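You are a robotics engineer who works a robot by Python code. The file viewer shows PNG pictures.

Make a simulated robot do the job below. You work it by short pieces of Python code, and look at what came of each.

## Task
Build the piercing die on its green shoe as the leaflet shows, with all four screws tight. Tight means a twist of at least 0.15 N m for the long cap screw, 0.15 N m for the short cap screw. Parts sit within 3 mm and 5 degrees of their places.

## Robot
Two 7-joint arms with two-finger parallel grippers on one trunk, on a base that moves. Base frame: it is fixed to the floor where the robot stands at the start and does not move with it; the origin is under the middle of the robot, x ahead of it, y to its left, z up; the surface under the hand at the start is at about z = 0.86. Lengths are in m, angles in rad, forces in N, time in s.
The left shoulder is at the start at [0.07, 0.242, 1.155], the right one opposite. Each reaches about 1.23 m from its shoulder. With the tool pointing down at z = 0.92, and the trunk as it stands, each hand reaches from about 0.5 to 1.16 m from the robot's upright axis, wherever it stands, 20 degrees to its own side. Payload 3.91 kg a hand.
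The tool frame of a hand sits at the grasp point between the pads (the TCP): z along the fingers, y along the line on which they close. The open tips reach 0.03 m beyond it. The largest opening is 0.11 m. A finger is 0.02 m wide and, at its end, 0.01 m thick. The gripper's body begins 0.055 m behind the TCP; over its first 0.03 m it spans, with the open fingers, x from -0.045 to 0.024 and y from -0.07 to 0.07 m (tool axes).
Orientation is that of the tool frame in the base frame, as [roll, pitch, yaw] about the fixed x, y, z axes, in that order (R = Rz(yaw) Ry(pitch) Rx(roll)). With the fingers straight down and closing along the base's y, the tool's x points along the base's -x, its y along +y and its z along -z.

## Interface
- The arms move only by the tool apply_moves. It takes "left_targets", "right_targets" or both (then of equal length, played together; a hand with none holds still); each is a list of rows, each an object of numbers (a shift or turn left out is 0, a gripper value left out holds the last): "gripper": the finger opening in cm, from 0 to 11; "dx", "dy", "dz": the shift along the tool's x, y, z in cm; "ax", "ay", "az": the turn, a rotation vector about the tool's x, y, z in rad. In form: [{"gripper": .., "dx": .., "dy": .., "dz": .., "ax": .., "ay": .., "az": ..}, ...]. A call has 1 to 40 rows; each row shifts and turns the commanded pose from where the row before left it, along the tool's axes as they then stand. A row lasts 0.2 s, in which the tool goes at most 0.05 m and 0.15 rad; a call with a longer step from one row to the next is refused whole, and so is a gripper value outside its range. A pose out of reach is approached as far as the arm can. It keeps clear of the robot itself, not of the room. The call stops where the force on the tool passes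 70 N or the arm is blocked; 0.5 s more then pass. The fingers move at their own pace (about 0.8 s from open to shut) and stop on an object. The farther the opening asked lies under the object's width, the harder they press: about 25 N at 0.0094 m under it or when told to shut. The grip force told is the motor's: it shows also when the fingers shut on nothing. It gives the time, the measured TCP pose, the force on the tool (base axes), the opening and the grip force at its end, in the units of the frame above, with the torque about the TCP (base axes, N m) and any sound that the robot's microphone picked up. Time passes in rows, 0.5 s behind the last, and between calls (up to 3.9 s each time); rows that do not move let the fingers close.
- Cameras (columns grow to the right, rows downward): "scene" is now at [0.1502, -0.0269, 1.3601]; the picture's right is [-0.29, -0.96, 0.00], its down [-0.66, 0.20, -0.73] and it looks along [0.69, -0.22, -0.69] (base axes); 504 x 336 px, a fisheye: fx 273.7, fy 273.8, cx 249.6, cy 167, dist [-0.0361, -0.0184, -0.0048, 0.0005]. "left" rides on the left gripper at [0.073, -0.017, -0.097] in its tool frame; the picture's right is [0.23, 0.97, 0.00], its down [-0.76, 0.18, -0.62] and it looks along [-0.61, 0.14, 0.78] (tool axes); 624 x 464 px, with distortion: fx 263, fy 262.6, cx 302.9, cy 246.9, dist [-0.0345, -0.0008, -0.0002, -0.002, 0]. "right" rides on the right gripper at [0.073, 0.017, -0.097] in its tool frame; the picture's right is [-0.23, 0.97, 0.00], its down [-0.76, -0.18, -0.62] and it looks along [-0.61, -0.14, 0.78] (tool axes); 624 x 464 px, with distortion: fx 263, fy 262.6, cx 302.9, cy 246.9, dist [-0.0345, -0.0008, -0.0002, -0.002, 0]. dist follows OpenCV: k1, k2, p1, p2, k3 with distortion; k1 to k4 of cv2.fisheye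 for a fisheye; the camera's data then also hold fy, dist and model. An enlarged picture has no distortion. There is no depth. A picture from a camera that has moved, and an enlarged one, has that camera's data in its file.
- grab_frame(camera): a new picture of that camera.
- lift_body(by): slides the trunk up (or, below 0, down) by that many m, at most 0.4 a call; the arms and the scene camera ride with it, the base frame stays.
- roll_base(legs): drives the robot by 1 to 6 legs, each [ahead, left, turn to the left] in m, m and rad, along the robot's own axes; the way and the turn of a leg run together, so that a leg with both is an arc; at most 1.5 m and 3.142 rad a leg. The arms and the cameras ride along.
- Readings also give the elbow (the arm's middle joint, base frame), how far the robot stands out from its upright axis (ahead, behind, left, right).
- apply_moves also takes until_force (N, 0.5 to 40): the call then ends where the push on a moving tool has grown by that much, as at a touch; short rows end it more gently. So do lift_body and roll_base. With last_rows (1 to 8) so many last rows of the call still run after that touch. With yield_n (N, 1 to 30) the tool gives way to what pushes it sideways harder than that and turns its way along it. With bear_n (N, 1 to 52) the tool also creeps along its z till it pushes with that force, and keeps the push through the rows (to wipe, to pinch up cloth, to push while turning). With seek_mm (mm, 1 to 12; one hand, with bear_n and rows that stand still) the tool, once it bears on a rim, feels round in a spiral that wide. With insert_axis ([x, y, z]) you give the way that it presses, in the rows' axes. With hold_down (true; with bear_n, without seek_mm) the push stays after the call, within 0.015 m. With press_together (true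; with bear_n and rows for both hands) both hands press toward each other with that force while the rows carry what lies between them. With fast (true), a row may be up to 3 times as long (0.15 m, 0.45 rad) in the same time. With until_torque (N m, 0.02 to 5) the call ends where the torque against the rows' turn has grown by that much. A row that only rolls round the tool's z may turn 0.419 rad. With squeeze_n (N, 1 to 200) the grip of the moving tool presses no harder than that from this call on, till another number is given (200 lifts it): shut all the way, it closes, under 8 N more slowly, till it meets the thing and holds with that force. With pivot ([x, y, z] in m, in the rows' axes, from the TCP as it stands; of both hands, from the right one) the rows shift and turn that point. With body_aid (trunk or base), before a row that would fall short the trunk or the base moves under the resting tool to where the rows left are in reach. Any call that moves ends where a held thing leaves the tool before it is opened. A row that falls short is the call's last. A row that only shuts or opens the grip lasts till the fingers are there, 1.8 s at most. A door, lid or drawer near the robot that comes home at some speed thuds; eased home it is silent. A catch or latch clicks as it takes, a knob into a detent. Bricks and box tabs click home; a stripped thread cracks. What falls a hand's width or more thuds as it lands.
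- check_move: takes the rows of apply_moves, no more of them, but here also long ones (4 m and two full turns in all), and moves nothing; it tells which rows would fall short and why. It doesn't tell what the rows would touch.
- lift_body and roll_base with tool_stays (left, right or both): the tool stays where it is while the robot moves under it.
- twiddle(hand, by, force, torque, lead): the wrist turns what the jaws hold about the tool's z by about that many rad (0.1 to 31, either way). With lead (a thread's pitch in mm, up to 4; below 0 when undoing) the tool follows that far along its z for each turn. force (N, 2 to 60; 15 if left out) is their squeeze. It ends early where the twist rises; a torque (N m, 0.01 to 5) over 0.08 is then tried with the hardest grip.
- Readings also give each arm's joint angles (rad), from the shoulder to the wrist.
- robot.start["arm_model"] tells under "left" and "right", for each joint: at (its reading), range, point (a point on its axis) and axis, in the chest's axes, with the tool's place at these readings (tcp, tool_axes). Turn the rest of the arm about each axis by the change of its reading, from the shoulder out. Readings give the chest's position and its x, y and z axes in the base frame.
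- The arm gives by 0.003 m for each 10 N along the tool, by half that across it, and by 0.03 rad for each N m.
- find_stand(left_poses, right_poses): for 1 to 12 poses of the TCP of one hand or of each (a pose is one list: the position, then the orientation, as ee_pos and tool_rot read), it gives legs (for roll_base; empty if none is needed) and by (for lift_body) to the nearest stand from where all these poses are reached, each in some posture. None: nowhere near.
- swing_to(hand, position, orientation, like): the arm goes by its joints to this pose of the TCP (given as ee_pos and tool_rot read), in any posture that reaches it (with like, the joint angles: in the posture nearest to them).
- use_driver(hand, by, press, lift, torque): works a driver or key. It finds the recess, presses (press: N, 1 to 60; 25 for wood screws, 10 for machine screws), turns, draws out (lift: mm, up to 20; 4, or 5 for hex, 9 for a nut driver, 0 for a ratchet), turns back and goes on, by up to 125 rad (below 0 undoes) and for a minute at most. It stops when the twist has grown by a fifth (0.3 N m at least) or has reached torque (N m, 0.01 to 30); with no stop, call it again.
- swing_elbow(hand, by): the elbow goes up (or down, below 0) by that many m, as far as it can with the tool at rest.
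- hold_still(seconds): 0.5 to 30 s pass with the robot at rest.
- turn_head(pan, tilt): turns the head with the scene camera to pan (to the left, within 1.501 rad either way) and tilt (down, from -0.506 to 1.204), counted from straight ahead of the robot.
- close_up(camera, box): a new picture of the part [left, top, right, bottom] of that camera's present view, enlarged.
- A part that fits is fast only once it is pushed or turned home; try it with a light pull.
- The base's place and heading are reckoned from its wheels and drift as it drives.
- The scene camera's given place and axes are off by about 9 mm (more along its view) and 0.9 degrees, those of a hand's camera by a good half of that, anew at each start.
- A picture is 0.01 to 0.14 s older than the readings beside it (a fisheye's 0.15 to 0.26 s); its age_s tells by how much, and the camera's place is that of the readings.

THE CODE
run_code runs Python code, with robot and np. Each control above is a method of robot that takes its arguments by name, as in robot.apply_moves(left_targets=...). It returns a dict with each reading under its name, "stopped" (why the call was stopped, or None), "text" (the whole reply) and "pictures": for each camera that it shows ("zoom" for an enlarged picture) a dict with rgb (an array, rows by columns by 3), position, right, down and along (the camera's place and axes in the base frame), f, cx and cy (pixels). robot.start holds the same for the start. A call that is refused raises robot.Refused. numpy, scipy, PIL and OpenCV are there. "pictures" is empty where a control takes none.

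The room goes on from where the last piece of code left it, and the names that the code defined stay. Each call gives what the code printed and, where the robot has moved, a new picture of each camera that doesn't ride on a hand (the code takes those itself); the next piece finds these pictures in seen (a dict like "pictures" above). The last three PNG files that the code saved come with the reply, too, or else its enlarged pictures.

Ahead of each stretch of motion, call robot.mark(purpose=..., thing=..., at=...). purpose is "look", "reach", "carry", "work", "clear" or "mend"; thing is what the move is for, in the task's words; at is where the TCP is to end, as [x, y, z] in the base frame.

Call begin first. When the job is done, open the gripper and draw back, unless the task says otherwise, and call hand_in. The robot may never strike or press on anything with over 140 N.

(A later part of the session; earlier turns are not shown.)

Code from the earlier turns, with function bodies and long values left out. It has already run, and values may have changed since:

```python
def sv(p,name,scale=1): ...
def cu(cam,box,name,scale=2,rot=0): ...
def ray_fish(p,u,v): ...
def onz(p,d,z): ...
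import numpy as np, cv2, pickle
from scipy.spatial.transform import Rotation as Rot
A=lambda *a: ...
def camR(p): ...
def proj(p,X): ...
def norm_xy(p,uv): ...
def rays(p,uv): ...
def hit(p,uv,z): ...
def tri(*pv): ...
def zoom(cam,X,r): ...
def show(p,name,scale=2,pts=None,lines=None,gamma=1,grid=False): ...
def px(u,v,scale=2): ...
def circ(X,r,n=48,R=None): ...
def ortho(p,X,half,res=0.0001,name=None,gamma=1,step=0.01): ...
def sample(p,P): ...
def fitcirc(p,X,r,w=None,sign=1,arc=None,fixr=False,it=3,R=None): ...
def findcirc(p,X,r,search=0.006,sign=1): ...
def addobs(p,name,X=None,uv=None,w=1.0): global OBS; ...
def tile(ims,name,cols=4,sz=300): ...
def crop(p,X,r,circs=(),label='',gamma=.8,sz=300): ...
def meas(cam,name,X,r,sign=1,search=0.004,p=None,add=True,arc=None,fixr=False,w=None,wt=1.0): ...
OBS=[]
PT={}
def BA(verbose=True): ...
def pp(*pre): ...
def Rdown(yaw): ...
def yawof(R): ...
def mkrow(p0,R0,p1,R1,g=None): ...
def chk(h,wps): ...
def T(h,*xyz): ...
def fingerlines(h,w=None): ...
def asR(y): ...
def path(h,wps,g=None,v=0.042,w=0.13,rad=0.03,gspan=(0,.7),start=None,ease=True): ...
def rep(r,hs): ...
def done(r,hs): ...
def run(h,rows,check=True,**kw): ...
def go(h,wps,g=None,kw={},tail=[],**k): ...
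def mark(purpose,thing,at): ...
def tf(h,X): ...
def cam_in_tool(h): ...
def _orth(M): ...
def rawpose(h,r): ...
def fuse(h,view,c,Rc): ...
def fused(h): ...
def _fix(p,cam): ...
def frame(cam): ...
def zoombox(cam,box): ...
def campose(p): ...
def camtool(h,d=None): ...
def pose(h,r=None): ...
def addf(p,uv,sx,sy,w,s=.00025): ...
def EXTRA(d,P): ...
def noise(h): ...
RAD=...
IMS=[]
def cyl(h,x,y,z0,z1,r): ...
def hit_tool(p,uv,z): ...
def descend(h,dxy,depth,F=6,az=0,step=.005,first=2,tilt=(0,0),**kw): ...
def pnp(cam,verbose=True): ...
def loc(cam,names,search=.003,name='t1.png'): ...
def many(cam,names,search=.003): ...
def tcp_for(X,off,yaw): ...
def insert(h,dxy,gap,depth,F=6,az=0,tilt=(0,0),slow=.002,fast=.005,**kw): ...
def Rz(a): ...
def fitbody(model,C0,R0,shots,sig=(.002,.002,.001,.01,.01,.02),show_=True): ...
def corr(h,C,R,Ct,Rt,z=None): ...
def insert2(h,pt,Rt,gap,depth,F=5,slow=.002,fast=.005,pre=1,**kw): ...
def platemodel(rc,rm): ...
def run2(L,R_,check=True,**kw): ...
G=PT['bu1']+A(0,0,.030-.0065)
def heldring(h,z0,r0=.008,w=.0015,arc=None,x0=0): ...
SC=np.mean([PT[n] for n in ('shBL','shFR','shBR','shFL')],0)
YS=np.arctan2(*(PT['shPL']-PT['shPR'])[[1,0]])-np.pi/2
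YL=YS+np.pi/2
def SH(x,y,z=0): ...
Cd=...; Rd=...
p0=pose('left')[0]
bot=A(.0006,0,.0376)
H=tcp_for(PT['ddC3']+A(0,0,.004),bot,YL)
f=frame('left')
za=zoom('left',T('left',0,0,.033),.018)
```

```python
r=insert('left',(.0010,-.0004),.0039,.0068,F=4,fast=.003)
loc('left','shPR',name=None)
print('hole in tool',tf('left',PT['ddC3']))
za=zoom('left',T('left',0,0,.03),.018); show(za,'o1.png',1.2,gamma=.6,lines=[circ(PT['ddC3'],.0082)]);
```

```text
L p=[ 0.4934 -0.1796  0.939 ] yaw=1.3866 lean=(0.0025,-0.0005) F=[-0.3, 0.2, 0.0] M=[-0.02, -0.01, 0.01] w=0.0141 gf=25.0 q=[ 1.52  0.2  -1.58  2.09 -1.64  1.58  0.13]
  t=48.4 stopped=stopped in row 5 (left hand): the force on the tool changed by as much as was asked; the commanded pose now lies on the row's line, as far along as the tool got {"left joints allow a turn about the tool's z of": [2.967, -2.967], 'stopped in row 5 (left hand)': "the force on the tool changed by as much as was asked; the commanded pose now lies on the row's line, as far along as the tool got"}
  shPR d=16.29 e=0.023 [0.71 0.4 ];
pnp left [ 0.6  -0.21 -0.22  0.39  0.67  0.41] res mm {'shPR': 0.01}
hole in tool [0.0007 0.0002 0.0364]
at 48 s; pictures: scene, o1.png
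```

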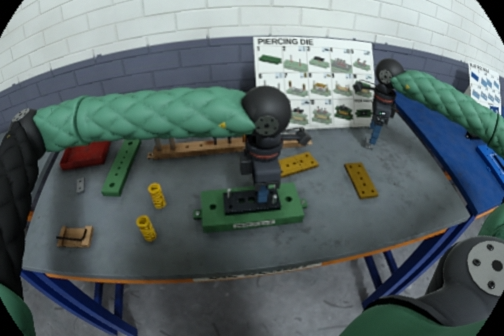

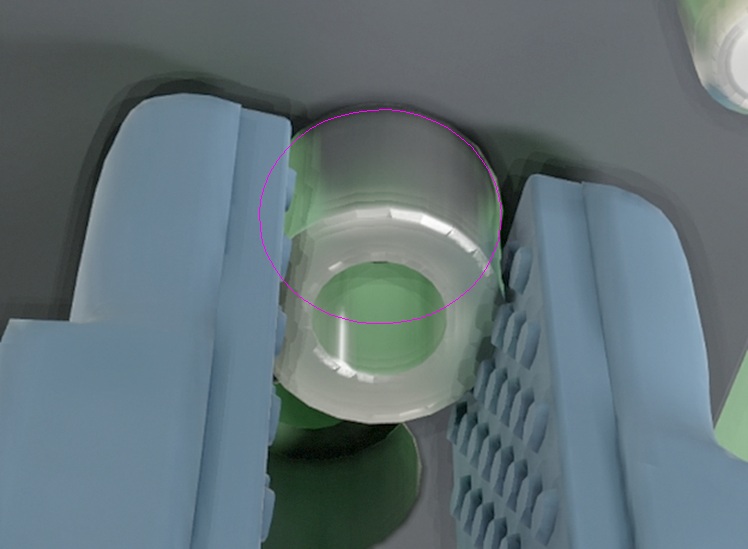

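```python
t,_=heldring('left',.0236,r0=.0042,w=.001); IMS.clear()
r=run('left',[dict(dz=.1),dict(dz=.15),dict(dz=.15),dict(dz=.18)],until_force=7)
loc('left','shPR',name=None)
print('hole in tool',tf('left',PT['ddC3'])); t,_=heldring('left',.0236,r0=.0042,w=.001); IMS.clear()
za=zoom('left',T('left',0,0,.03),.018); show(za,'o1.png',1.2,gamma=.6,lines=[circ(PT['ddC3'],.0082)]);
```

```text
held ring in tool [ 0.75  0.17 23.6 ] d=8.48 e=0.025
L p=[ 0.4928 -0.1797  0.9335] yaw=1.3866 lean=(0.0027,0.0005) F=[-0.1, 2.8, 0.7] M=[0.1, -0.04, -0.02] w=0.0141 gf=24.9 q=[ 1.51  0.2  -1.59  2.09 -1.65  1.58  0.13]
  t=49.5 stopped=None {"left joints allow a turn about the tool's z of": [2.967, -2.967]}
  shPR d=16.27 e=0.023 [-0.39  0.53];
pnp left [-0.3  -0.4  -0.23  0.58 -0.28 -0.26] res mm {'shPR': 0.01}
hole in tool [0.0003 0.0004 0.0308]
held ring in tool [ 0.75  0.17 23.6 ] d=8.48 e=0.025
at 50 s; pictures: scene, o1.png
```

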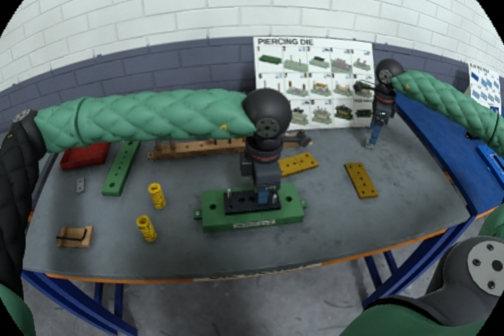

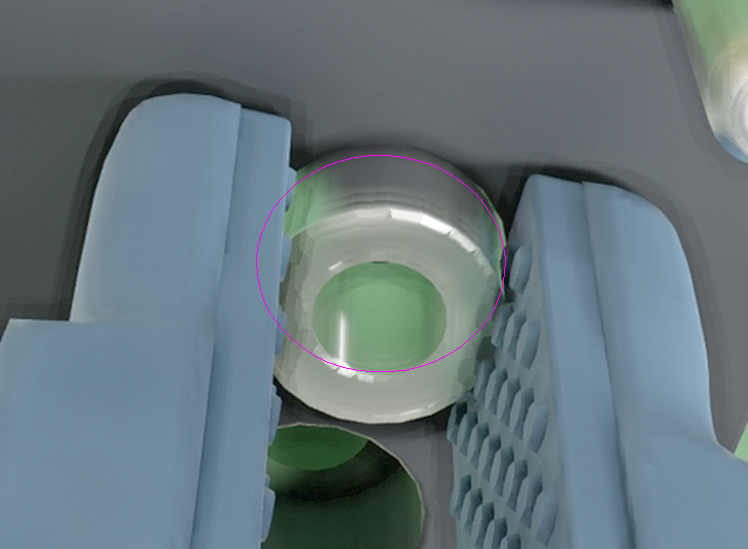

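```python
p0=pose('left')[0]
mark('clear','bushing',p0+A(0,0,.05))
G=PT['bu2']+A(0,0,.030-.006)
rows=[{'gripper':3.2}]+path('left',[(p0+A(0,0,.07),None),(A(.68,-.07,1.055),YL),(A(G[0]-.03,G[1],1.055),YL),(G+A(0,0,.06),YL),(G,YL)],rad=[.03,.05,.04,.025])
mark('reach','bushing',G)
r=run('left',rows)
meas('left','kh1',PT['kh1'],.0047,search=.004)
meas('left','bu3',findcirc(zoom('left',PT['bu3'],.03),PT['bu3'],.008,.004,-1),.0079,sign=0,search=0,w=.002)
pnp('left'); noise('left'); b=tf('left',PT['bu2']); print('bushing in tool',b)
heldring('left',b[2],r0=.0079,w=.003,x0=b[0])
tile(IMS,'t1.png',3,300); IMS.clear()
zs=zoom('scene',SH(0,0,.014),.06); show(zs,'o2.png',1.6,gamma=.7);
```

```text
L p=[0.9283 0.014  0.897 ] yaw=1.3796 lean=(0.0004,-0.0011) F=[-0.2, -0.1, 0.0] M=[0.02, 0.0, -0.01] w=0.0320 gf=0.0 q=[ 1.47  0.35 -1.53  1.28 -1.66  1.54 -0.84]
  t=54.0 stopped=None {"left joints allow a turn about the tool's z of": [2.094, -3.84]}
left   kh1      [ 0.8411 -0.0578  0.8771] d=9.43 e=0.014 vs PT [0.93 0.9  0.  ]
left   bu3      [ 1.0012 -0.0259  0.8726] d=15.95 e=0.025 vs PT [-0.31  0.71  0.  ]
pnp left [ 0.17 -0.1  -1.2   0.77  0.3   0.4 ] res mm {'kh1': 0.02, 'bu3': 0.02}
  noise vs best: reading [ 0.   1.8 -0.6] [ 1.3 -0.6  2. ] picture [ 0.5  0.  -1.1] [ 0.3 -0.3 -1.7] best lean [-0.2 -2.4] yaw 1.3776
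bushing in tool [-0.0034  0.0014  0.025 ]
held ring in tool [-3.5   1.59 24.98] d=16.03 e=0.021
at 54 s; pictures: scene, t1.png, o2.png
```

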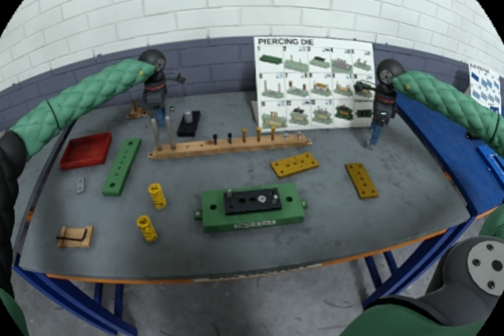

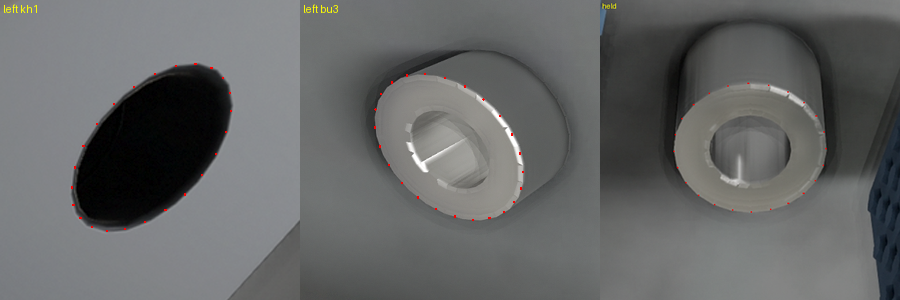

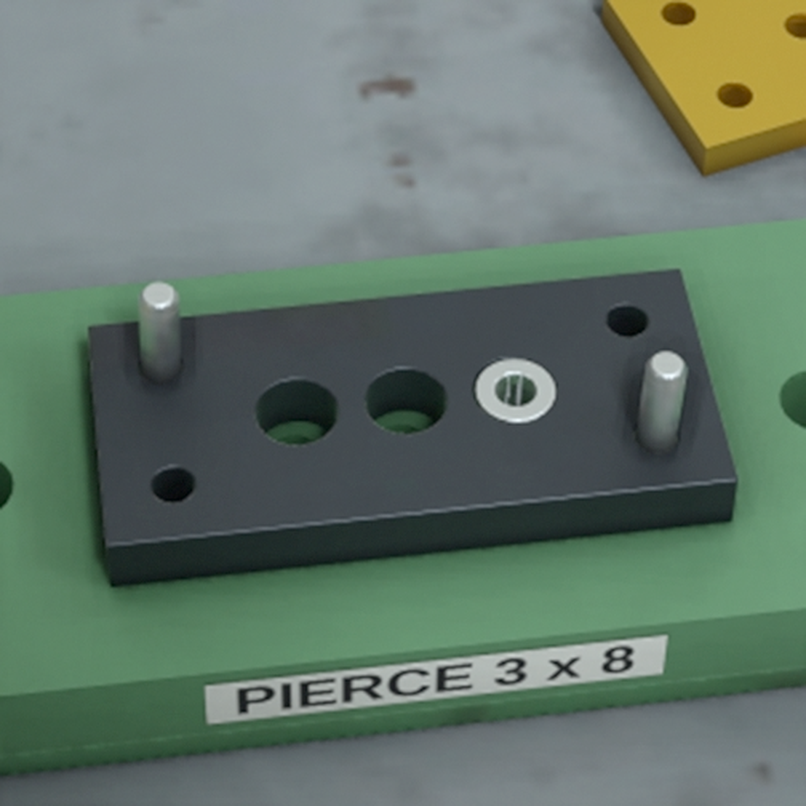

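```python
def grab(h,t,zwant,gmid):
    p,R=pose(h)
    rows=[dict(dx=t[0]*100,dy=t[1]*100,dz=(t[2]-zwant)*100,gripper=gmid),{'dz':0.},{'gripper':0}]
    rows=[{k:float(v) for k,v in r.items()} for r in rows]
    return rows,(p+R@A(t[0],t[1],t[2]-zwant),R)
rows,st=grab('left',A(-.0035,.0016,.025),.024,2.4); p0=st[0]
bot=A(0,0,.038); H=tcp_for(PT['ddC2']+A(0,0,.004),bot,YL)
mark('carry','bushing',H-A(0,0,.01))
r=run('left',rows+path('left',[(A(p0[0]-.01,p0[1],1.055),None),(A(.68,-.07,1.055),YL),(H+A(0,0,.05),YL),(H,YL)],rad=[.05,.06,.025],start=st))
def bushlook(n):
    loc('left','shPR',name=None)
    for k in('ddBR',): meas('left',k,PT[k],.0044,search=.002,sign=1,wt=.7)
    pnp('left'); noise('left')
    hl=tf('left',PT[n]); print('hole in tool',hl*1000)
    t,r_=heldring('left',.024,r0=.0042,w=.0018); t2,r2=heldring('left',.024,r0=.008,w=.001,x0=t[0])
    tile(IMS,'t1.png',4,300); IMS.clear()
    za=zoom('left',T('left',0,0,.033),.018); show(za,'o1.png',1.6,gamma=.6,lines=cyl('left',t[0],t[1],.024,.038,.008)+[circ(PT[n],.0082)])
    return hl,t
hl,t=bushlook('ddC2')
```

```text
L p=[ 0.4979 -0.1578  0.9411] yaw=1.3796 lean=(-0.0014,0.0013) F=[0.2, 0.1, -0.6] M=[0.01, -0.01, -0.02] w=0.0149 gf=24.0 q=[ 1.51  0.24 -1.57  2.11 -1.64  1.59  0.11]
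  t=58.9 stopped=None {"left joints allow a turn about the tool's z of": [2.967, -2.967]}
  shPR d=16.23 e=0.028 [0.01 0.58];
pnp left [ 0.02 -0.34 -0.32  0.63  0.08 -0.04] res mm {'shPR': 0.01}
left   ddBR     [ 0.5032 -0.2086  0.9013] d=8.73 e=0.080 vs PT [ 0.01 -0.12  0.  ]
pnp left [ 0.01 -0.18 -0.45  0.66  0.24 -0.34] res mm {'shPR': 0.04, 'ddBR': 0.04}
  noise vs best: reading [-1.   0.2  0.1] [ 1.7 -0.4  1.1] picture [ 1.1  0.7 -0.5] [-0.4  0.5 -2. ] best lean [-1.8 -0.4] yaw 1.3785
hole in tool [ 0.7658  1.2504 39.7349]
held ring in tool [ 0.4   0.17 24.  ] d=8.49 e=0.029
held ring in tool [ 0.41  0.17 24.  ] d=15.99 e=0.056
at 59 s; pictures: scene, t1.png, o1.png
```

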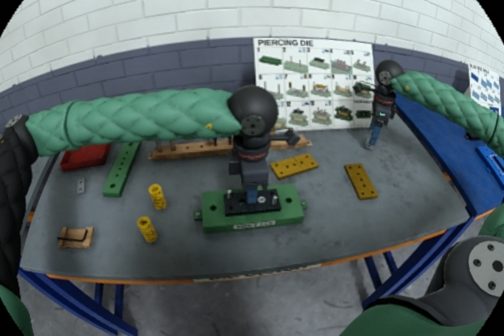

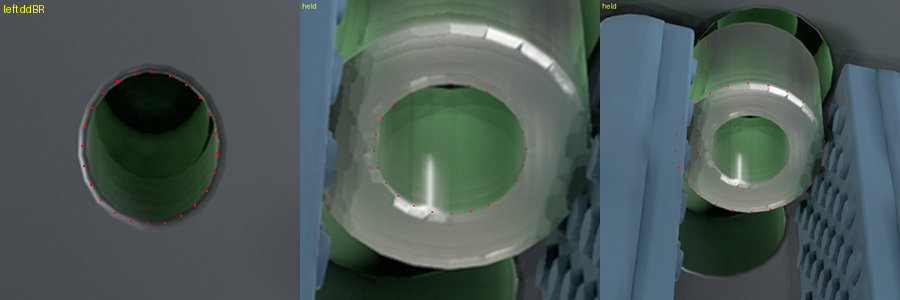

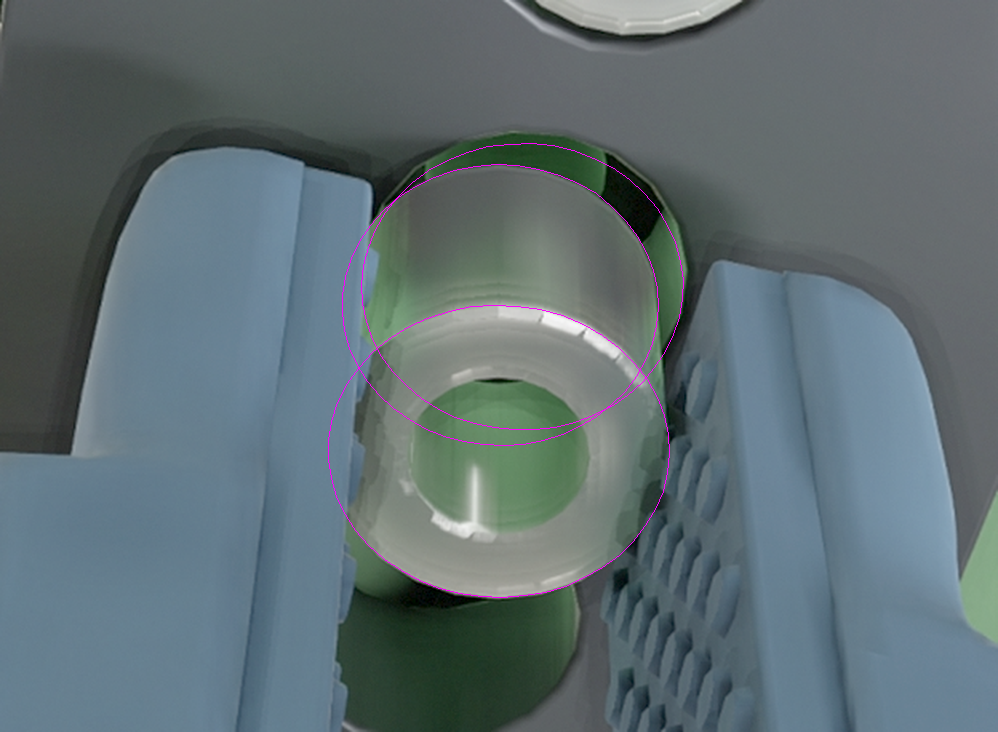

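```python
r=insert('left',(.0007,.00105),.002,.007,F=7,slow=.0015,fast=.0025)
loc('left','shPR',name=None)
print('hole in tool',tf('left',PT['ddC2'])); t,_=heldring('left',.024,r0=.0042,w=.001); IMS.clear()
za=zoom('left',T('left',0,0,.03),.018); show(za,'o1.png',1.2,gamma=.6,lines=[circ(PT['ddC2'],.0082)]);
```

```text
L p=[ 0.4967 -0.1567  0.9384] yaw=1.3796 lean=(-0.0014,0.0013) F=[-0.6, 0.0, -0.8] M=[-0.01, -0.02, 0.0] w=0.0150 gf=25.3 q=[ 1.5   0.24 -1.57  2.12 -1.64  1.59  0.11]
  t=60.6 stopped=stopped in row 6 (left hand): the force on the tool changed by as much as was asked; the commanded pose now lies on the row's line, as far along as the tool got {"left joints allow a turn about the tool's z of": [2.967, -2.967], 'stopped in row 6 (left hand)': "the force on the tool changed by as much as was asked; the commanded pose now lies on the row's line, as far along as the tool got"}
  shPR d=16.26 e=0.025 [-0.25  1.41];
pnp left [-0.17 -0.87 -0.78  1.53 -0.03 -0.3 ] res mm {'shPR': 0.03}
hole in tool [ 0.0001 -0.0002  0.0364]
held ring in tool [ 0.02  0.14 24.  ] d=8.46 e=0.045
at 61 s; pictures: scene, o1.png
```

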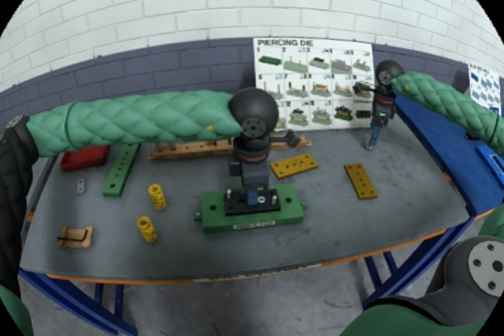

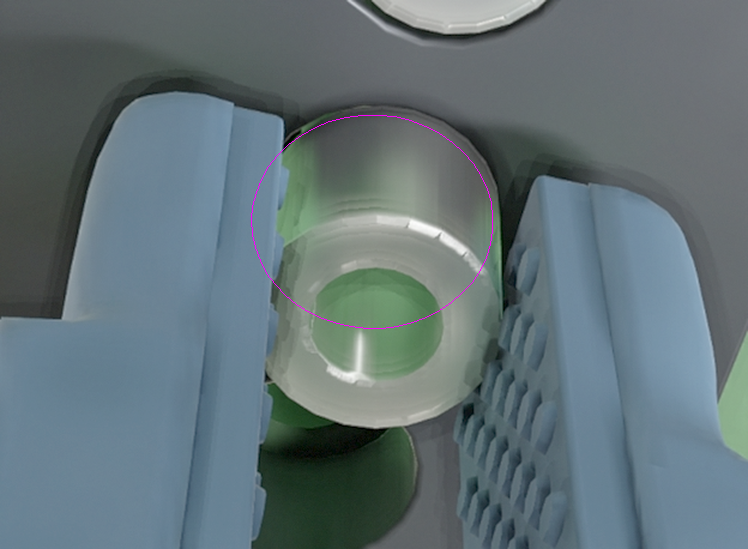

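```python
mark('work','bushing',pose('left')[0]-A(0,0,.006))
r=run('left',[{'dz':0.}]*2,bear_n=5,seek_mm=1.5)
loc('left','shPR',name=None)
print('hole in tool',tf('left',PT['ddC2'])); t,_=heldring('left',.024,r0=.0042,w=.001); IMS.clear()
za=zoom('left',T('left',0,0,.03),.018); show(za,'o1.png',1.2,gamma=.6,lines=[circ(PT['ddC2'],.0082)]);
```

```text
L p=[ 0.4986 -0.1558  0.9339] yaw=1.3866 lean=(-0.0011,0.0083) F=[1.2, 3.4, 4.3] M=[0.15, -0.08, -0.01] w=0.0149 gf=24.7 q=[ 1.49  0.24 -1.58  2.11 -1.66  1.59  0.12]
  t=77.7 stopped=None {'left_mean force': [1.11, 0.76, 4.78], 'right_mean force': [-0.01, 0.03, -0.01], "left joints allow a turn about the tool's z of": [2.967, -2.967], 'the left tool went since the first touch': [0.0011, 0.0025, -0.0052]}
  shPR d=16.32 e=0.021 [0.57 0.4 ];
pnp left [ 0.48 -0.17 -0.26  0.38  0.48  0.39] res mm {'shPR': 0.01}
hole in tool [ 0.003  -0.0002  0.0317]
held ring in tool [-1.09  0.31 24.  ] d=7.94 e=0.166
at 78 s; pictures: scene, o1.png
```

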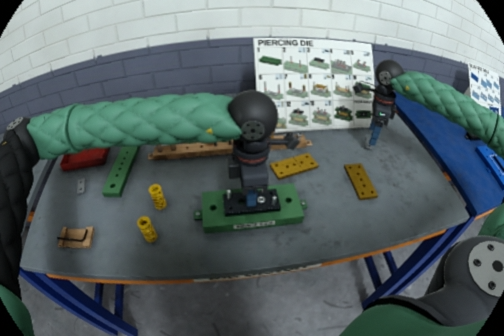

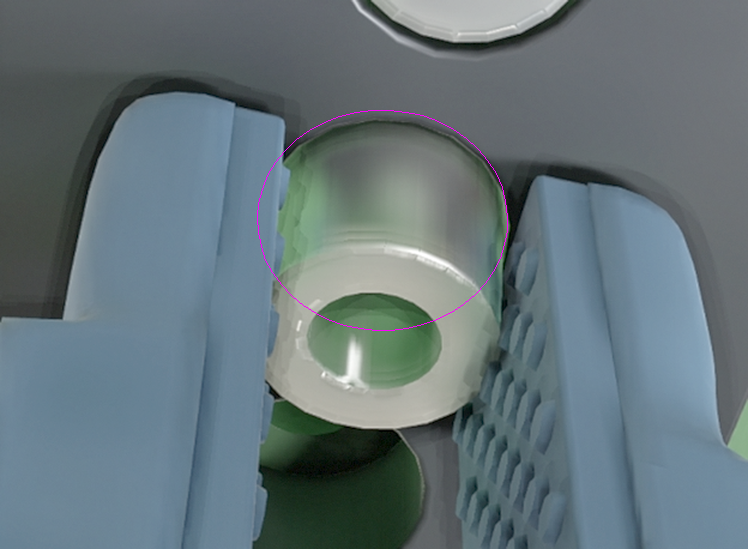

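```python
for k in('ddBR',): meas('left',k,PT[k],.0044,search=.002,sign=1,wt=.7)
pnp('left'); IMS.clear(); print('hole',tf('left',PT['ddC2'])*1000)
p,R=pose('left')
za=zoom('left',T('left',0,0,.03),.016)
def tiltcyl(h,top,a,L,r,ri=None):
    p,R=pose(h); Rb=R@Rot.from_euler('y',a).as_matrix(); c=p+R@np.array(top)
    out=[circ(c,r,R=Rb),circ(c+Rb@A(0,0,L),r,R=Rb)]
    if ri: out.append(circ(c,ri,R=Rb))
    return out
for a in (.15,.2,.25,.3):
    Rb=R@Rot.from_euler('y',a).as_matrix()
    X,r2,e=fitcirc(za,T('left',-.001,.0002,.024),.0042,w=.0012,sign=0,R=Rb)
    X3,r3,e3=fitcirc(za,X,.008,w=.0008,sign=0,R=Rb)
    print(a,tf('left',X)*1000,r2*2e3,e,'|',tf('left',X3)*1000,r3*2e3,e3)
show(za,'o1.png',2,gamma=.6,lines=tiltcyl('left',(-.001,.0002,.024),.22,.0138,.008,.00424)+[circ(PT['ddC2']+R@A(.0005,0,0),.00825)])
zs=zoom('scene',SH(0,0,.02),.03); show(zs,'o2.png',2,gamma=.6);
```

```text
left   ddBR     [ 0.5031 -0.2075  0.9013] d=8.78 e=0.066 vs PT [-0.06  1.02  0.  ]
pnp left [ 0.52 -1.21  0.49  0.17 -0.54  2.23] res mm {'shPR': 0.16, 'ddBR': 0.5}
hole [ 2.664  -0.0559 30.5251]
0.15 [-1.2745  0.325  24.0415] 8.378248653075625 0.0978372772516134 | [-1.0821  0.4064 24.0124] 15.592208895354347 0.08339655869041396
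0.2 [-1.2851  0.3335 24.0578] 8.5680196886024 0.024041412508494453 | [-1.1189  0.286  24.0241] 16.219787499885115 0.0827224558812869
0.25 [-1.2544  0.3338 24.0649] 8.736772314818069 0.0383747017513274 | [-1.1351  0.3374 24.0345] 16.903448511768545 0.11967120808005305
0.3 [-1.2193  0.3083 24.0678] 8.920574775105532 0.11417422636088892 | [-1.268  -0.0453 24.0829] 17.789256203206225 0.15201267078870728
at 78 s; pictures: o1.png, o2.png
```

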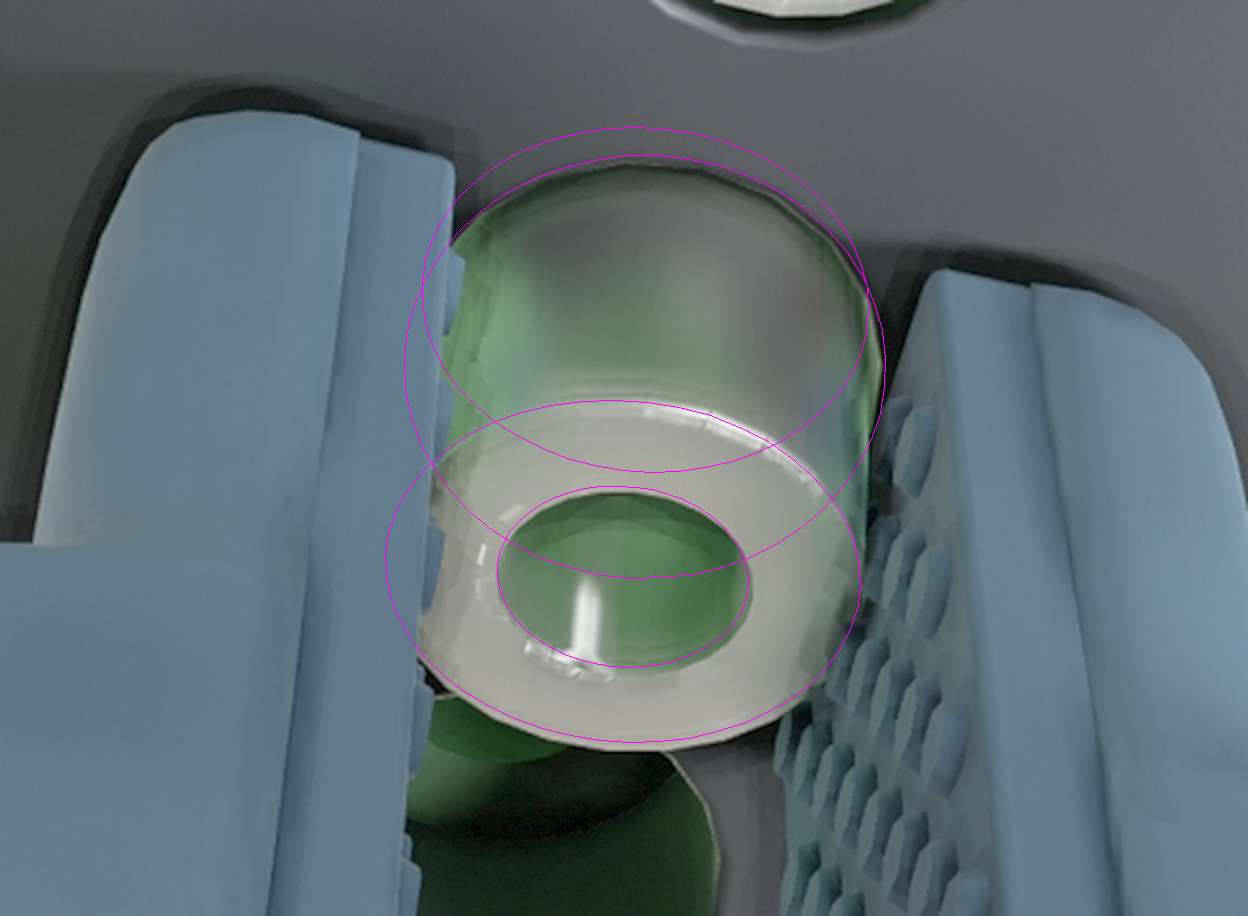

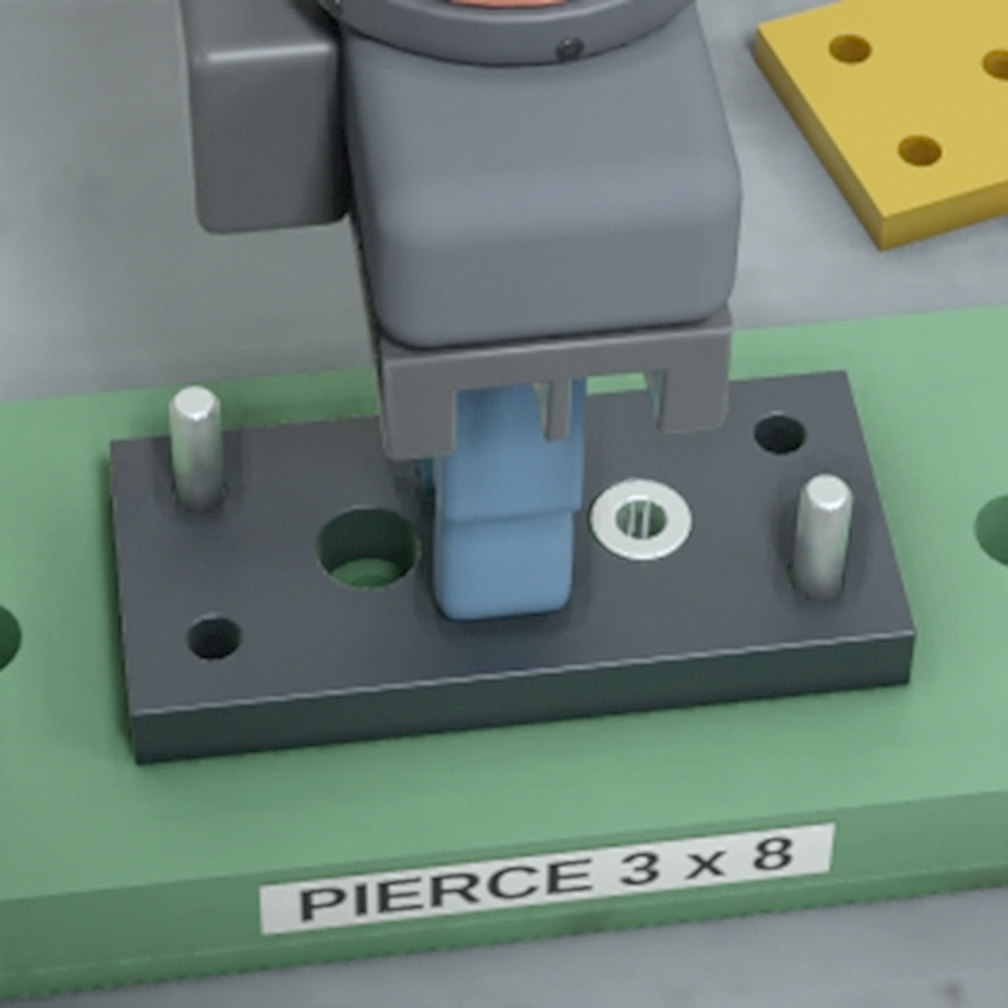

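```python
OBS[:]=[o for o in OBS if o['name'][:2]!='dd']; pnp('left')
mark('mend','bushing',T('left',.0026,0,-.001))
r=run('left',[dict(dx=.07,dz=-.05),dict(dx=.07,dz=-.05),dict(dx=.06),dict(dx=.06)])
loc('left','shPR',name=None); print('hole',tf('left',PT['ddC2'])*1000)
p,R=pose('left'); za=zoom('left',T('left',0,0,.03),.016)
for a in (0,.05,.1,.15,.2):
    Rb=R@Rot.from_euler('y',a).as_matrix()
    X,r2,e=fitcirc(za,T('left',-.0005,.0002,.023),.0042,w=.0012,sign=0,R=Rb); print(a,tf('left',X)*1000,r2*2e3,e)
show(za,'o1.png',1.5,gamma=.6,lines=[circ(PT['ddC2'],.00825)]);
```

```text
pnp left [ 0.48 -0.17 -0.26  0.38  0.48  0.39] res mm {'shPR': 0.01}
L p=[ 0.4976 -0.1571  0.9323] yaw=1.3966 lean=(0.0003,0.0050) F=[1.2, 5.5, 1.0] M=[0.23, 0.0, 0.0] w=0.0148 gf=25.3 q=[ 1.49  0.24 -1.58  2.11 -1.66  1.59  0.13]
  t=78.8 stopped=None {"left joints allow a turn about the tool's z of": [2.967, -2.967]}
  shPR d=16.17 e=0.026 [ 0.05 -0.08];
pnp left [ 0.04  0.06  0.05 -0.09  0.03  0.04] res mm {'shPR': 0.0}
hole [ 1.4069 -0.7098 30.524 ]
0 [-0.5406  0.2986 23.    ] 7.770485971038464 0.18515905473180738
0.05 [-0.5457  0.2627 23.0023] 7.976702964079267 0.1549505443497483
0.1 [-0.6139  0.1854 23.0114] 8.243766852468351 0.12315494521488102
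0.15 [-0.5902  0.1976 23.0136] 8.387276681051642 0.06319185223692037
0.2 [-0.5816  0.1939 23.0165] 8.561379303965188 0.012127447680154724
at 79 s; pictures: scene, o1.png
```

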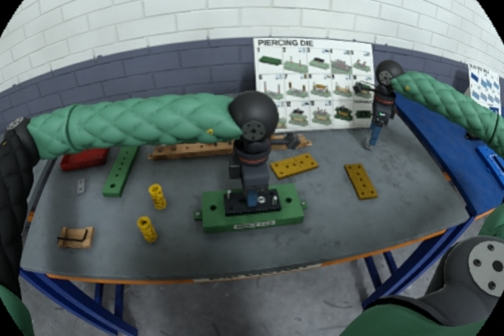

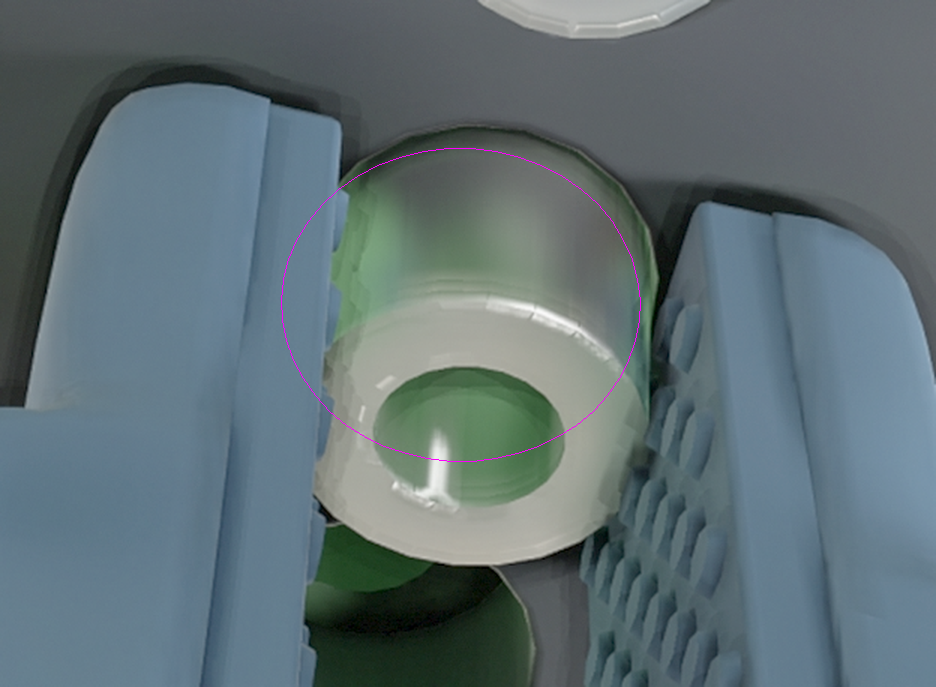

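```python
mark('mend','bushing',T('left',.0015,0,0))
r=run('left',[dict(gripper=0.),dict(dx=.03),dict(dx=.03),dict(dx=.03)],squeeze_n=3)
loc('left','shPR',name=None); print('hole',tf('left',PT['ddC2'])*1000)
p,R=pose('left'); za=zoom('left',T('left',0,0,.03),.016)
for a in (0,.05,.1,.15,.2):
    Rb=R@Rot.from_euler('y',a).as_matrix()
    X,r2,e=fitcirc(za,T('left',0,.0002,.023),.0042,w=.0015,sign=0,R=Rb); print(a,tf('left',X)*1000,r2*2e3,e)
show(za,'o1.png',1.5,gamma=.6,lines=[circ(PT['ddC2'],.00825)]);
```

```text
L p=[ 0.497  -0.1601  0.9332] yaw=1.3926 lean=(-0.0018,0.0044) F=[0.5, 0.1, 0.3] M=[0.01, -0.01, 0.02] w=0.0148 gf=2.1 q=[ 1.49  0.24 -1.58  2.11 -1.66  1.59  0.13]
  t=79.7 stopped=None {"left joints allow a turn about the tool's z of": [2.967, -2.967]}
  shPR d=16.31 e=0.026 [0.51 0.39];
pnp left [ 0.43 -0.19 -0.25  0.38  0.44  0.33] res mm {'shPR': 0.01}
hole [-1.1912 -0.5805 31.0926]
0 [-1.8014  0.1418 23.    ] 8.363912259797008 0.07301385592132092
0.05 [-1.8464  0.1552 23.0924] 8.490021332933761 0.02908961913548902
0.1 [-1.876   0.1713 23.1882] 8.610591967645922 0.026582299124155107
0.15 [-1.9217  0.1971 23.2904] 8.762354595048611 0.07920389265312267
0.2 [-1.942   0.2169 23.3937] 8.88832655805359 0.1342422656289881
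at 80 s; pictures: scene, o1.png
```

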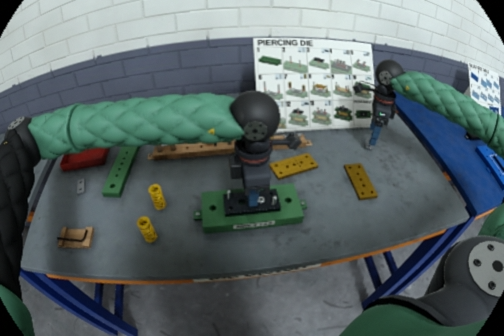

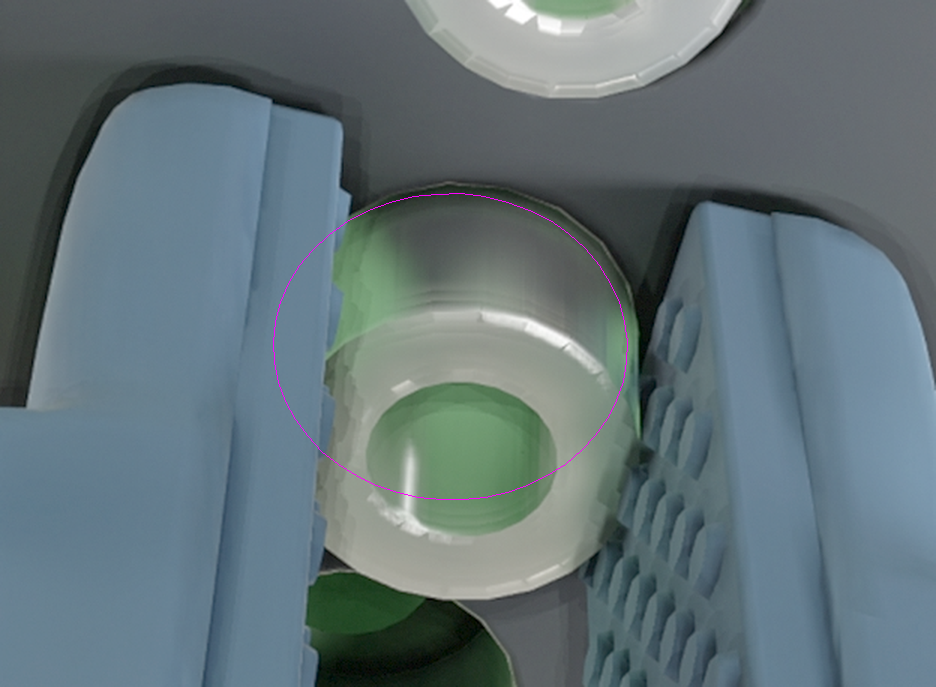

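```python
mark('clear','bushing',T('left',0,0,-.02))
r=run('left',[dict(gripper=3.2),dict(dz=-1.),dict(dz=-1.5)],squeeze_n=200)
za=zoom('left',PT['ddC2'],.045); show(za,'o1.png',1.6,gamma=.6);
```

```text
L p=[ 0.4955 -0.1592  0.9565] yaw=1.3946 lean=(0.0046,0.0053) F=[-0.6, 0.1, -0.2] M=[0.03, -0.01, 0.01] w=0.0315 gf=0.0 q=[ 1.52  0.24 -1.55  2.12 -1.62  1.61  0.13]
  t=81.0 stopped=None {"left joints allow a turn about the tool's z of": [2.967, -2.967]}
at 81 s; pictures: scene, o1.png
```

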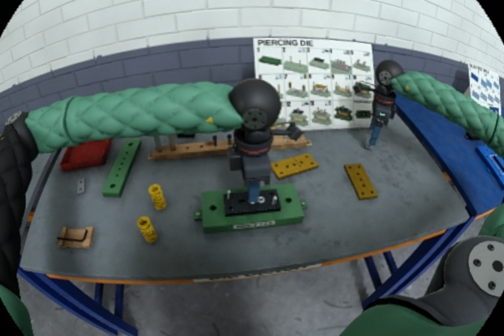

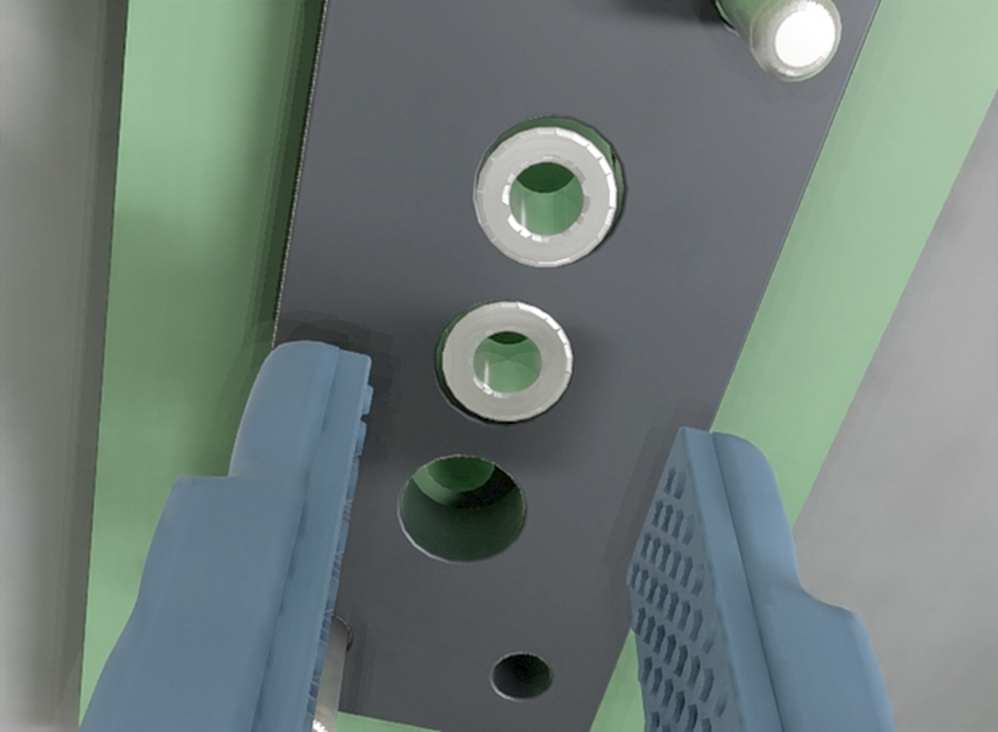

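```python
loc('left','shPR',name=None)
loc('scene','shPL shPR ck1 ck6 st1 st7 tp1 tp7',.002,None)
for n,r_,w in(('ddC1',.0086,.0012),('ddFL',.0044,.001),('ddBR',.0044,.001)):
    X=meas('left',n,PT[n],r_,search=.002,sign=1,w=w,add=False); print('   shoe frame',(X-SC)@Rz(YS)*1000)
for n in('ddC2','ddC3'):
    X=meas('left',n,PT[n],.0042,search=.002,sign=1,add=False); print('   shoe frame',(X-SC)@Rz(YS)*1000)
for n,r_ in(('ddC1',.0082),('ddFL',.0042),('ddBR',.0042)):
    X=meas('scene',n,PT[n],r_,search=.002,add=False); print('   shoe frame',(X-SC)@Rz(YS)*1000)
tile(IMS,'t1.png',4,300); IMS.clear()
z=zoom('left',PT['ddC1'],.012); show(z,'o1.png',1.6,gamma=.5,lines=[circ(PT['ddC1'],.0085)]);
```

```text
shPR d=16.28 e=0.028 [-0.04  0.09];
pnp left [-0.03 -0.05 -0.04  0.1  -0.03 -0.04] res mm {'shPR': 0.0}
  shPL d=16.22 e=0.043 [-0.2   0.04];  shPR d=16.22 e=0.048 [-0.18  0.11];  ck1 d=8.31 e=0.090 [-0.23  0.16];  ck6 d=8.29 e=0.067 [-0.24  0.11];  st1 d=8.23 e=0.089 [-0.22  0.22];  st7 d=8.41 e=0.072 [-0.2   0.17];  tp1 d=16.59 e=0.062 [-0.21 -0.01];  tp7 d=16.51 e=0.112 [-0.28  0.02];
pnp scene [ 0.01 -0.07 -0.    0.11  0.01 -0.01] res mm {'shPL': 0.04, 'shPR': 0.03, 'ck1': 0.04, 'ck6': 0.03, 'st1': 0.05, 'st7': 0.04, 'tp1': 0.02, 'tp7': 0.02}
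left   ddC1     [ 0.5012 -0.1375  0.9013] d=16.63 e=0.059 vs PT [-0.44 -0.54  0.  ]
   shoe frame [-0.6194 20.8199 13.8322]
left   ddFL     [ 0.4913 -0.1092  0.9013] d=8.76 e=0.056 vs PT [-0.46 -0.67  0.  ]
   shoe frame [-15.5924  46.6921  13.8325]
left   ddBR     [ 0.5028 -0.2087  0.9013] d=8.74 e=0.070 vs PT [-0.41 -0.18  0.  ]
   shoe frame [ 14.2838 -48.843   13.8316]
left   ddC2     [ 0.4964 -0.1594  0.9013] d=8.45 e=0.024 vs PT [-1.06 -0.85  0.  ]
   shoe frame [-1.1904 -1.607  13.832 ]
left   ddC3     [ 0.4933 -0.1799  0.9013] d=8.47 e=0.013 vs PT [-0.04  0.27  0.  ]
   shoe frame [ -0.4185 -22.318   13.8318]
scene  ddC1     [ 0.5011 -0.1371  0.9013] d=16.33 e=0.091 vs PT [-0.51 -0.22  0.  ]
   shoe frame [-0.7506 21.1178 13.8322]
scene  ddFL     [ 0.4912 -0.1088  0.9013] d=8.45 e=0.098 vs PT [-0.56 -0.23  0.  ]
   shoe frame [-15.7792  47.1088  13.8325]
scene  ddBR     [ 0.5027 -0.2087  0.9013] d=8.53 e=0.071 vs PT [-0.48 -0.17  0.  ]
   shoe frame [ 14.2129 -48.8395  13.8316]
at 81 s; pictures: t1.png, o1.png
```

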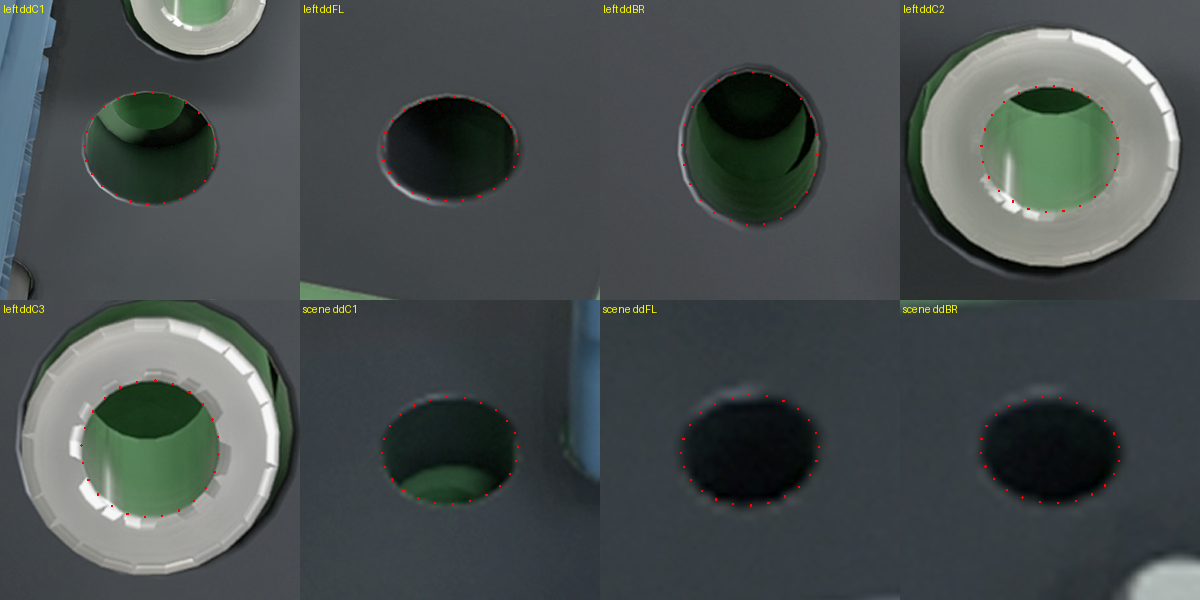

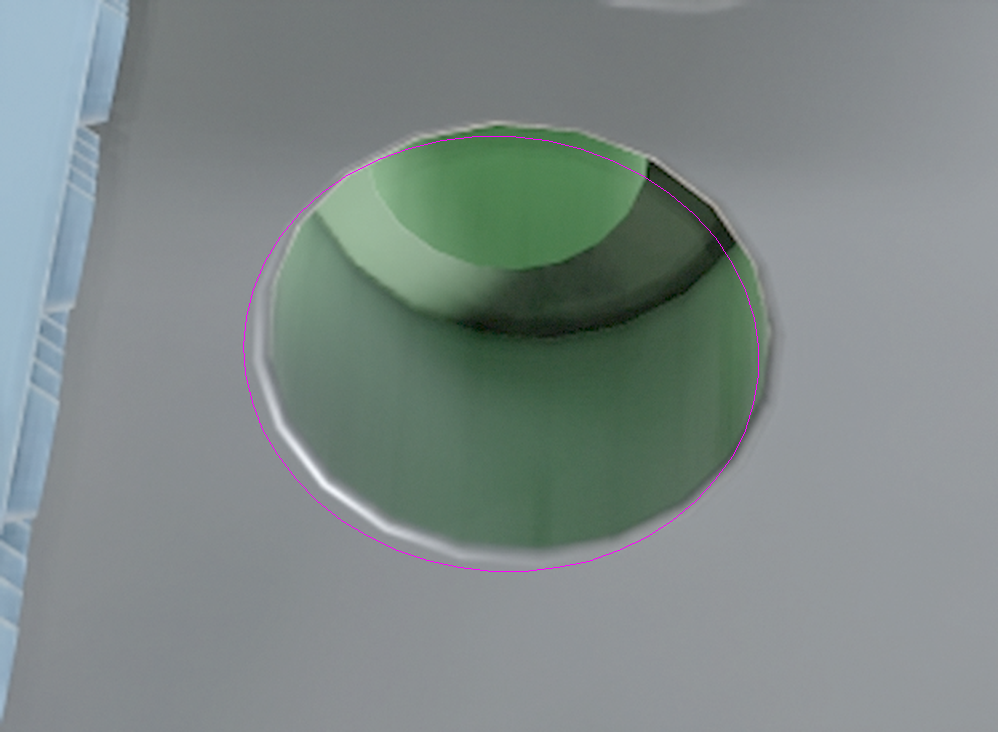

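```python
Cd=SH(-.00062,-.0010,.0138)
for n,(xyz,r_) in platemodel(.0044,.0083).items(): PT['dd'+n]=Cd+Rz(YS)@A(*xyz); RAD['dd'+n]=r_
RAD.update(sR1=.0046,sR2=.0046,sL1=.0046,sL2=.0046)
loc('right','st1 st2 st3 sR1 sR2',name=None)
SR=(PT['sR1']+PT['sR2'])/2; d=PT['sR2']-PT['sR1']; ysr=np.arctan2(d[1],d[0])-np.pi/2
GR=A(SR[0],SR[1],.8915)
Rr=path('right',[(GR,ysr)],v=.012)
p0=pose('left')[0]; G=PT['bu3']+A(0,0.001,.030-.0065)
Ll=path('left',[(p0+A(0,0,.045),None),(A(.68,-.09,1.055),YL),(A(G[0]-.05,G[1],1.045),YL),(G+A(0,0,.06),YL),(G,YL)],rad=[.02,.05,.05,.025])
Rr=[{'dz':0.}]*(len(Ll)-len(Rr))+Rr
mark('reach','bushing',G)
r=run2(Ll,Rr)
loc('right','st1 st2 sR1 sR2',name=None); print('spacer in tool',tf('right',SR)*1000,tf('right',PT['sR2'])*1000)
b=tf('left',PT['bu3']); print('bushing in tool',b)
z=zoom('left',PT['bu3'],.025); X=findcirc(z,PT['bu3'],.008,.005,-1); X,r2,e=fitcirc(z,X,.008,w=.0015,sign=0); b3=tf('left',X); print(b3*1000,r2*2e3,e)
show(z,'o1.png',1.2,lines=[circ(X,r2)])
show(frame('right'),'o2.png',1.2,pts=[PT['sR1'],PT['sR2']]);
```

```text
st1 d=8.53 e=0.015 [-0.11 -0.12];  st2 d=8.54 e=0.013 [-0.11 -0.08];  st3 d=8.94 e=0.014 [-0.18 -0.08];  sR1 d=9.24 e=0.049 [-0.16 -0.31];  sR2 d=9.22 e=0.042 [-0.14 -0.31];
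pnp right [-0.15 -0.22  0.05  0.34  0.19 -0.65] res mm {'st1': 0.03, 'st2': 0.02, 'st3': 0.02, 'sR1': 0.03, 'sR2': 0.01}
L p=[ 1.0028 -0.0242  0.8957] yaw=1.3846 lean=(-0.0047,-0.0001) F=[0.3, -0.8, -0.6] M=[0.01, 0.04, 0.0] w=0.0315 gf=0.0 q=[ 1.48  0.17 -1.52  0.94 -1.66  1.54 -0.99]
R p=[ 0.6181 -0.6     0.8912] yaw=-2.2586 lean=(-0.0021,-0.0035) F=[-0.1, 0.0, 0.8] M=[-0.01, -0.01, 0.0] w=0.0749 gf=0.0 q=[ 1.18  1.49 -1.29  1.95 -1.65  1.48 -0.43]
  t=85.1 stopped=None {"left joints allow a turn about the tool's z of": [1.92, -4.014], "right joints allow a turn about the tool's z of": [3.316, -2.443]}
  st1 d=8.55 e=0.017 [-1.11 -0.3 ];  st2 d=8.54 e=0.017 [-1.07 -0.21];  sR1 d=9.27 e=0.049 [-1.04 -0.63];  sR2 d=9.26 e=0.048 [-0.9 -0.7];
pnp right [ 0.09 -0.82 -0.21  1.12 -0.09 -0.56] res mm {'st1': 0.03, 'st2': 0.01, 'sR1': 0.05, 'sR2': 0.01}
spacer in tool [ 0.0334  0.181  24.4733] [-0.0041 15.2026 24.4879]
bushing in tool [0.0024 0.0002 0.0228]
[ 0.7175  1.5604 22.8211] 16.017709169202394 0.027711754142786926
at 85 s; pictures: scene, o1.png, o2.png
```

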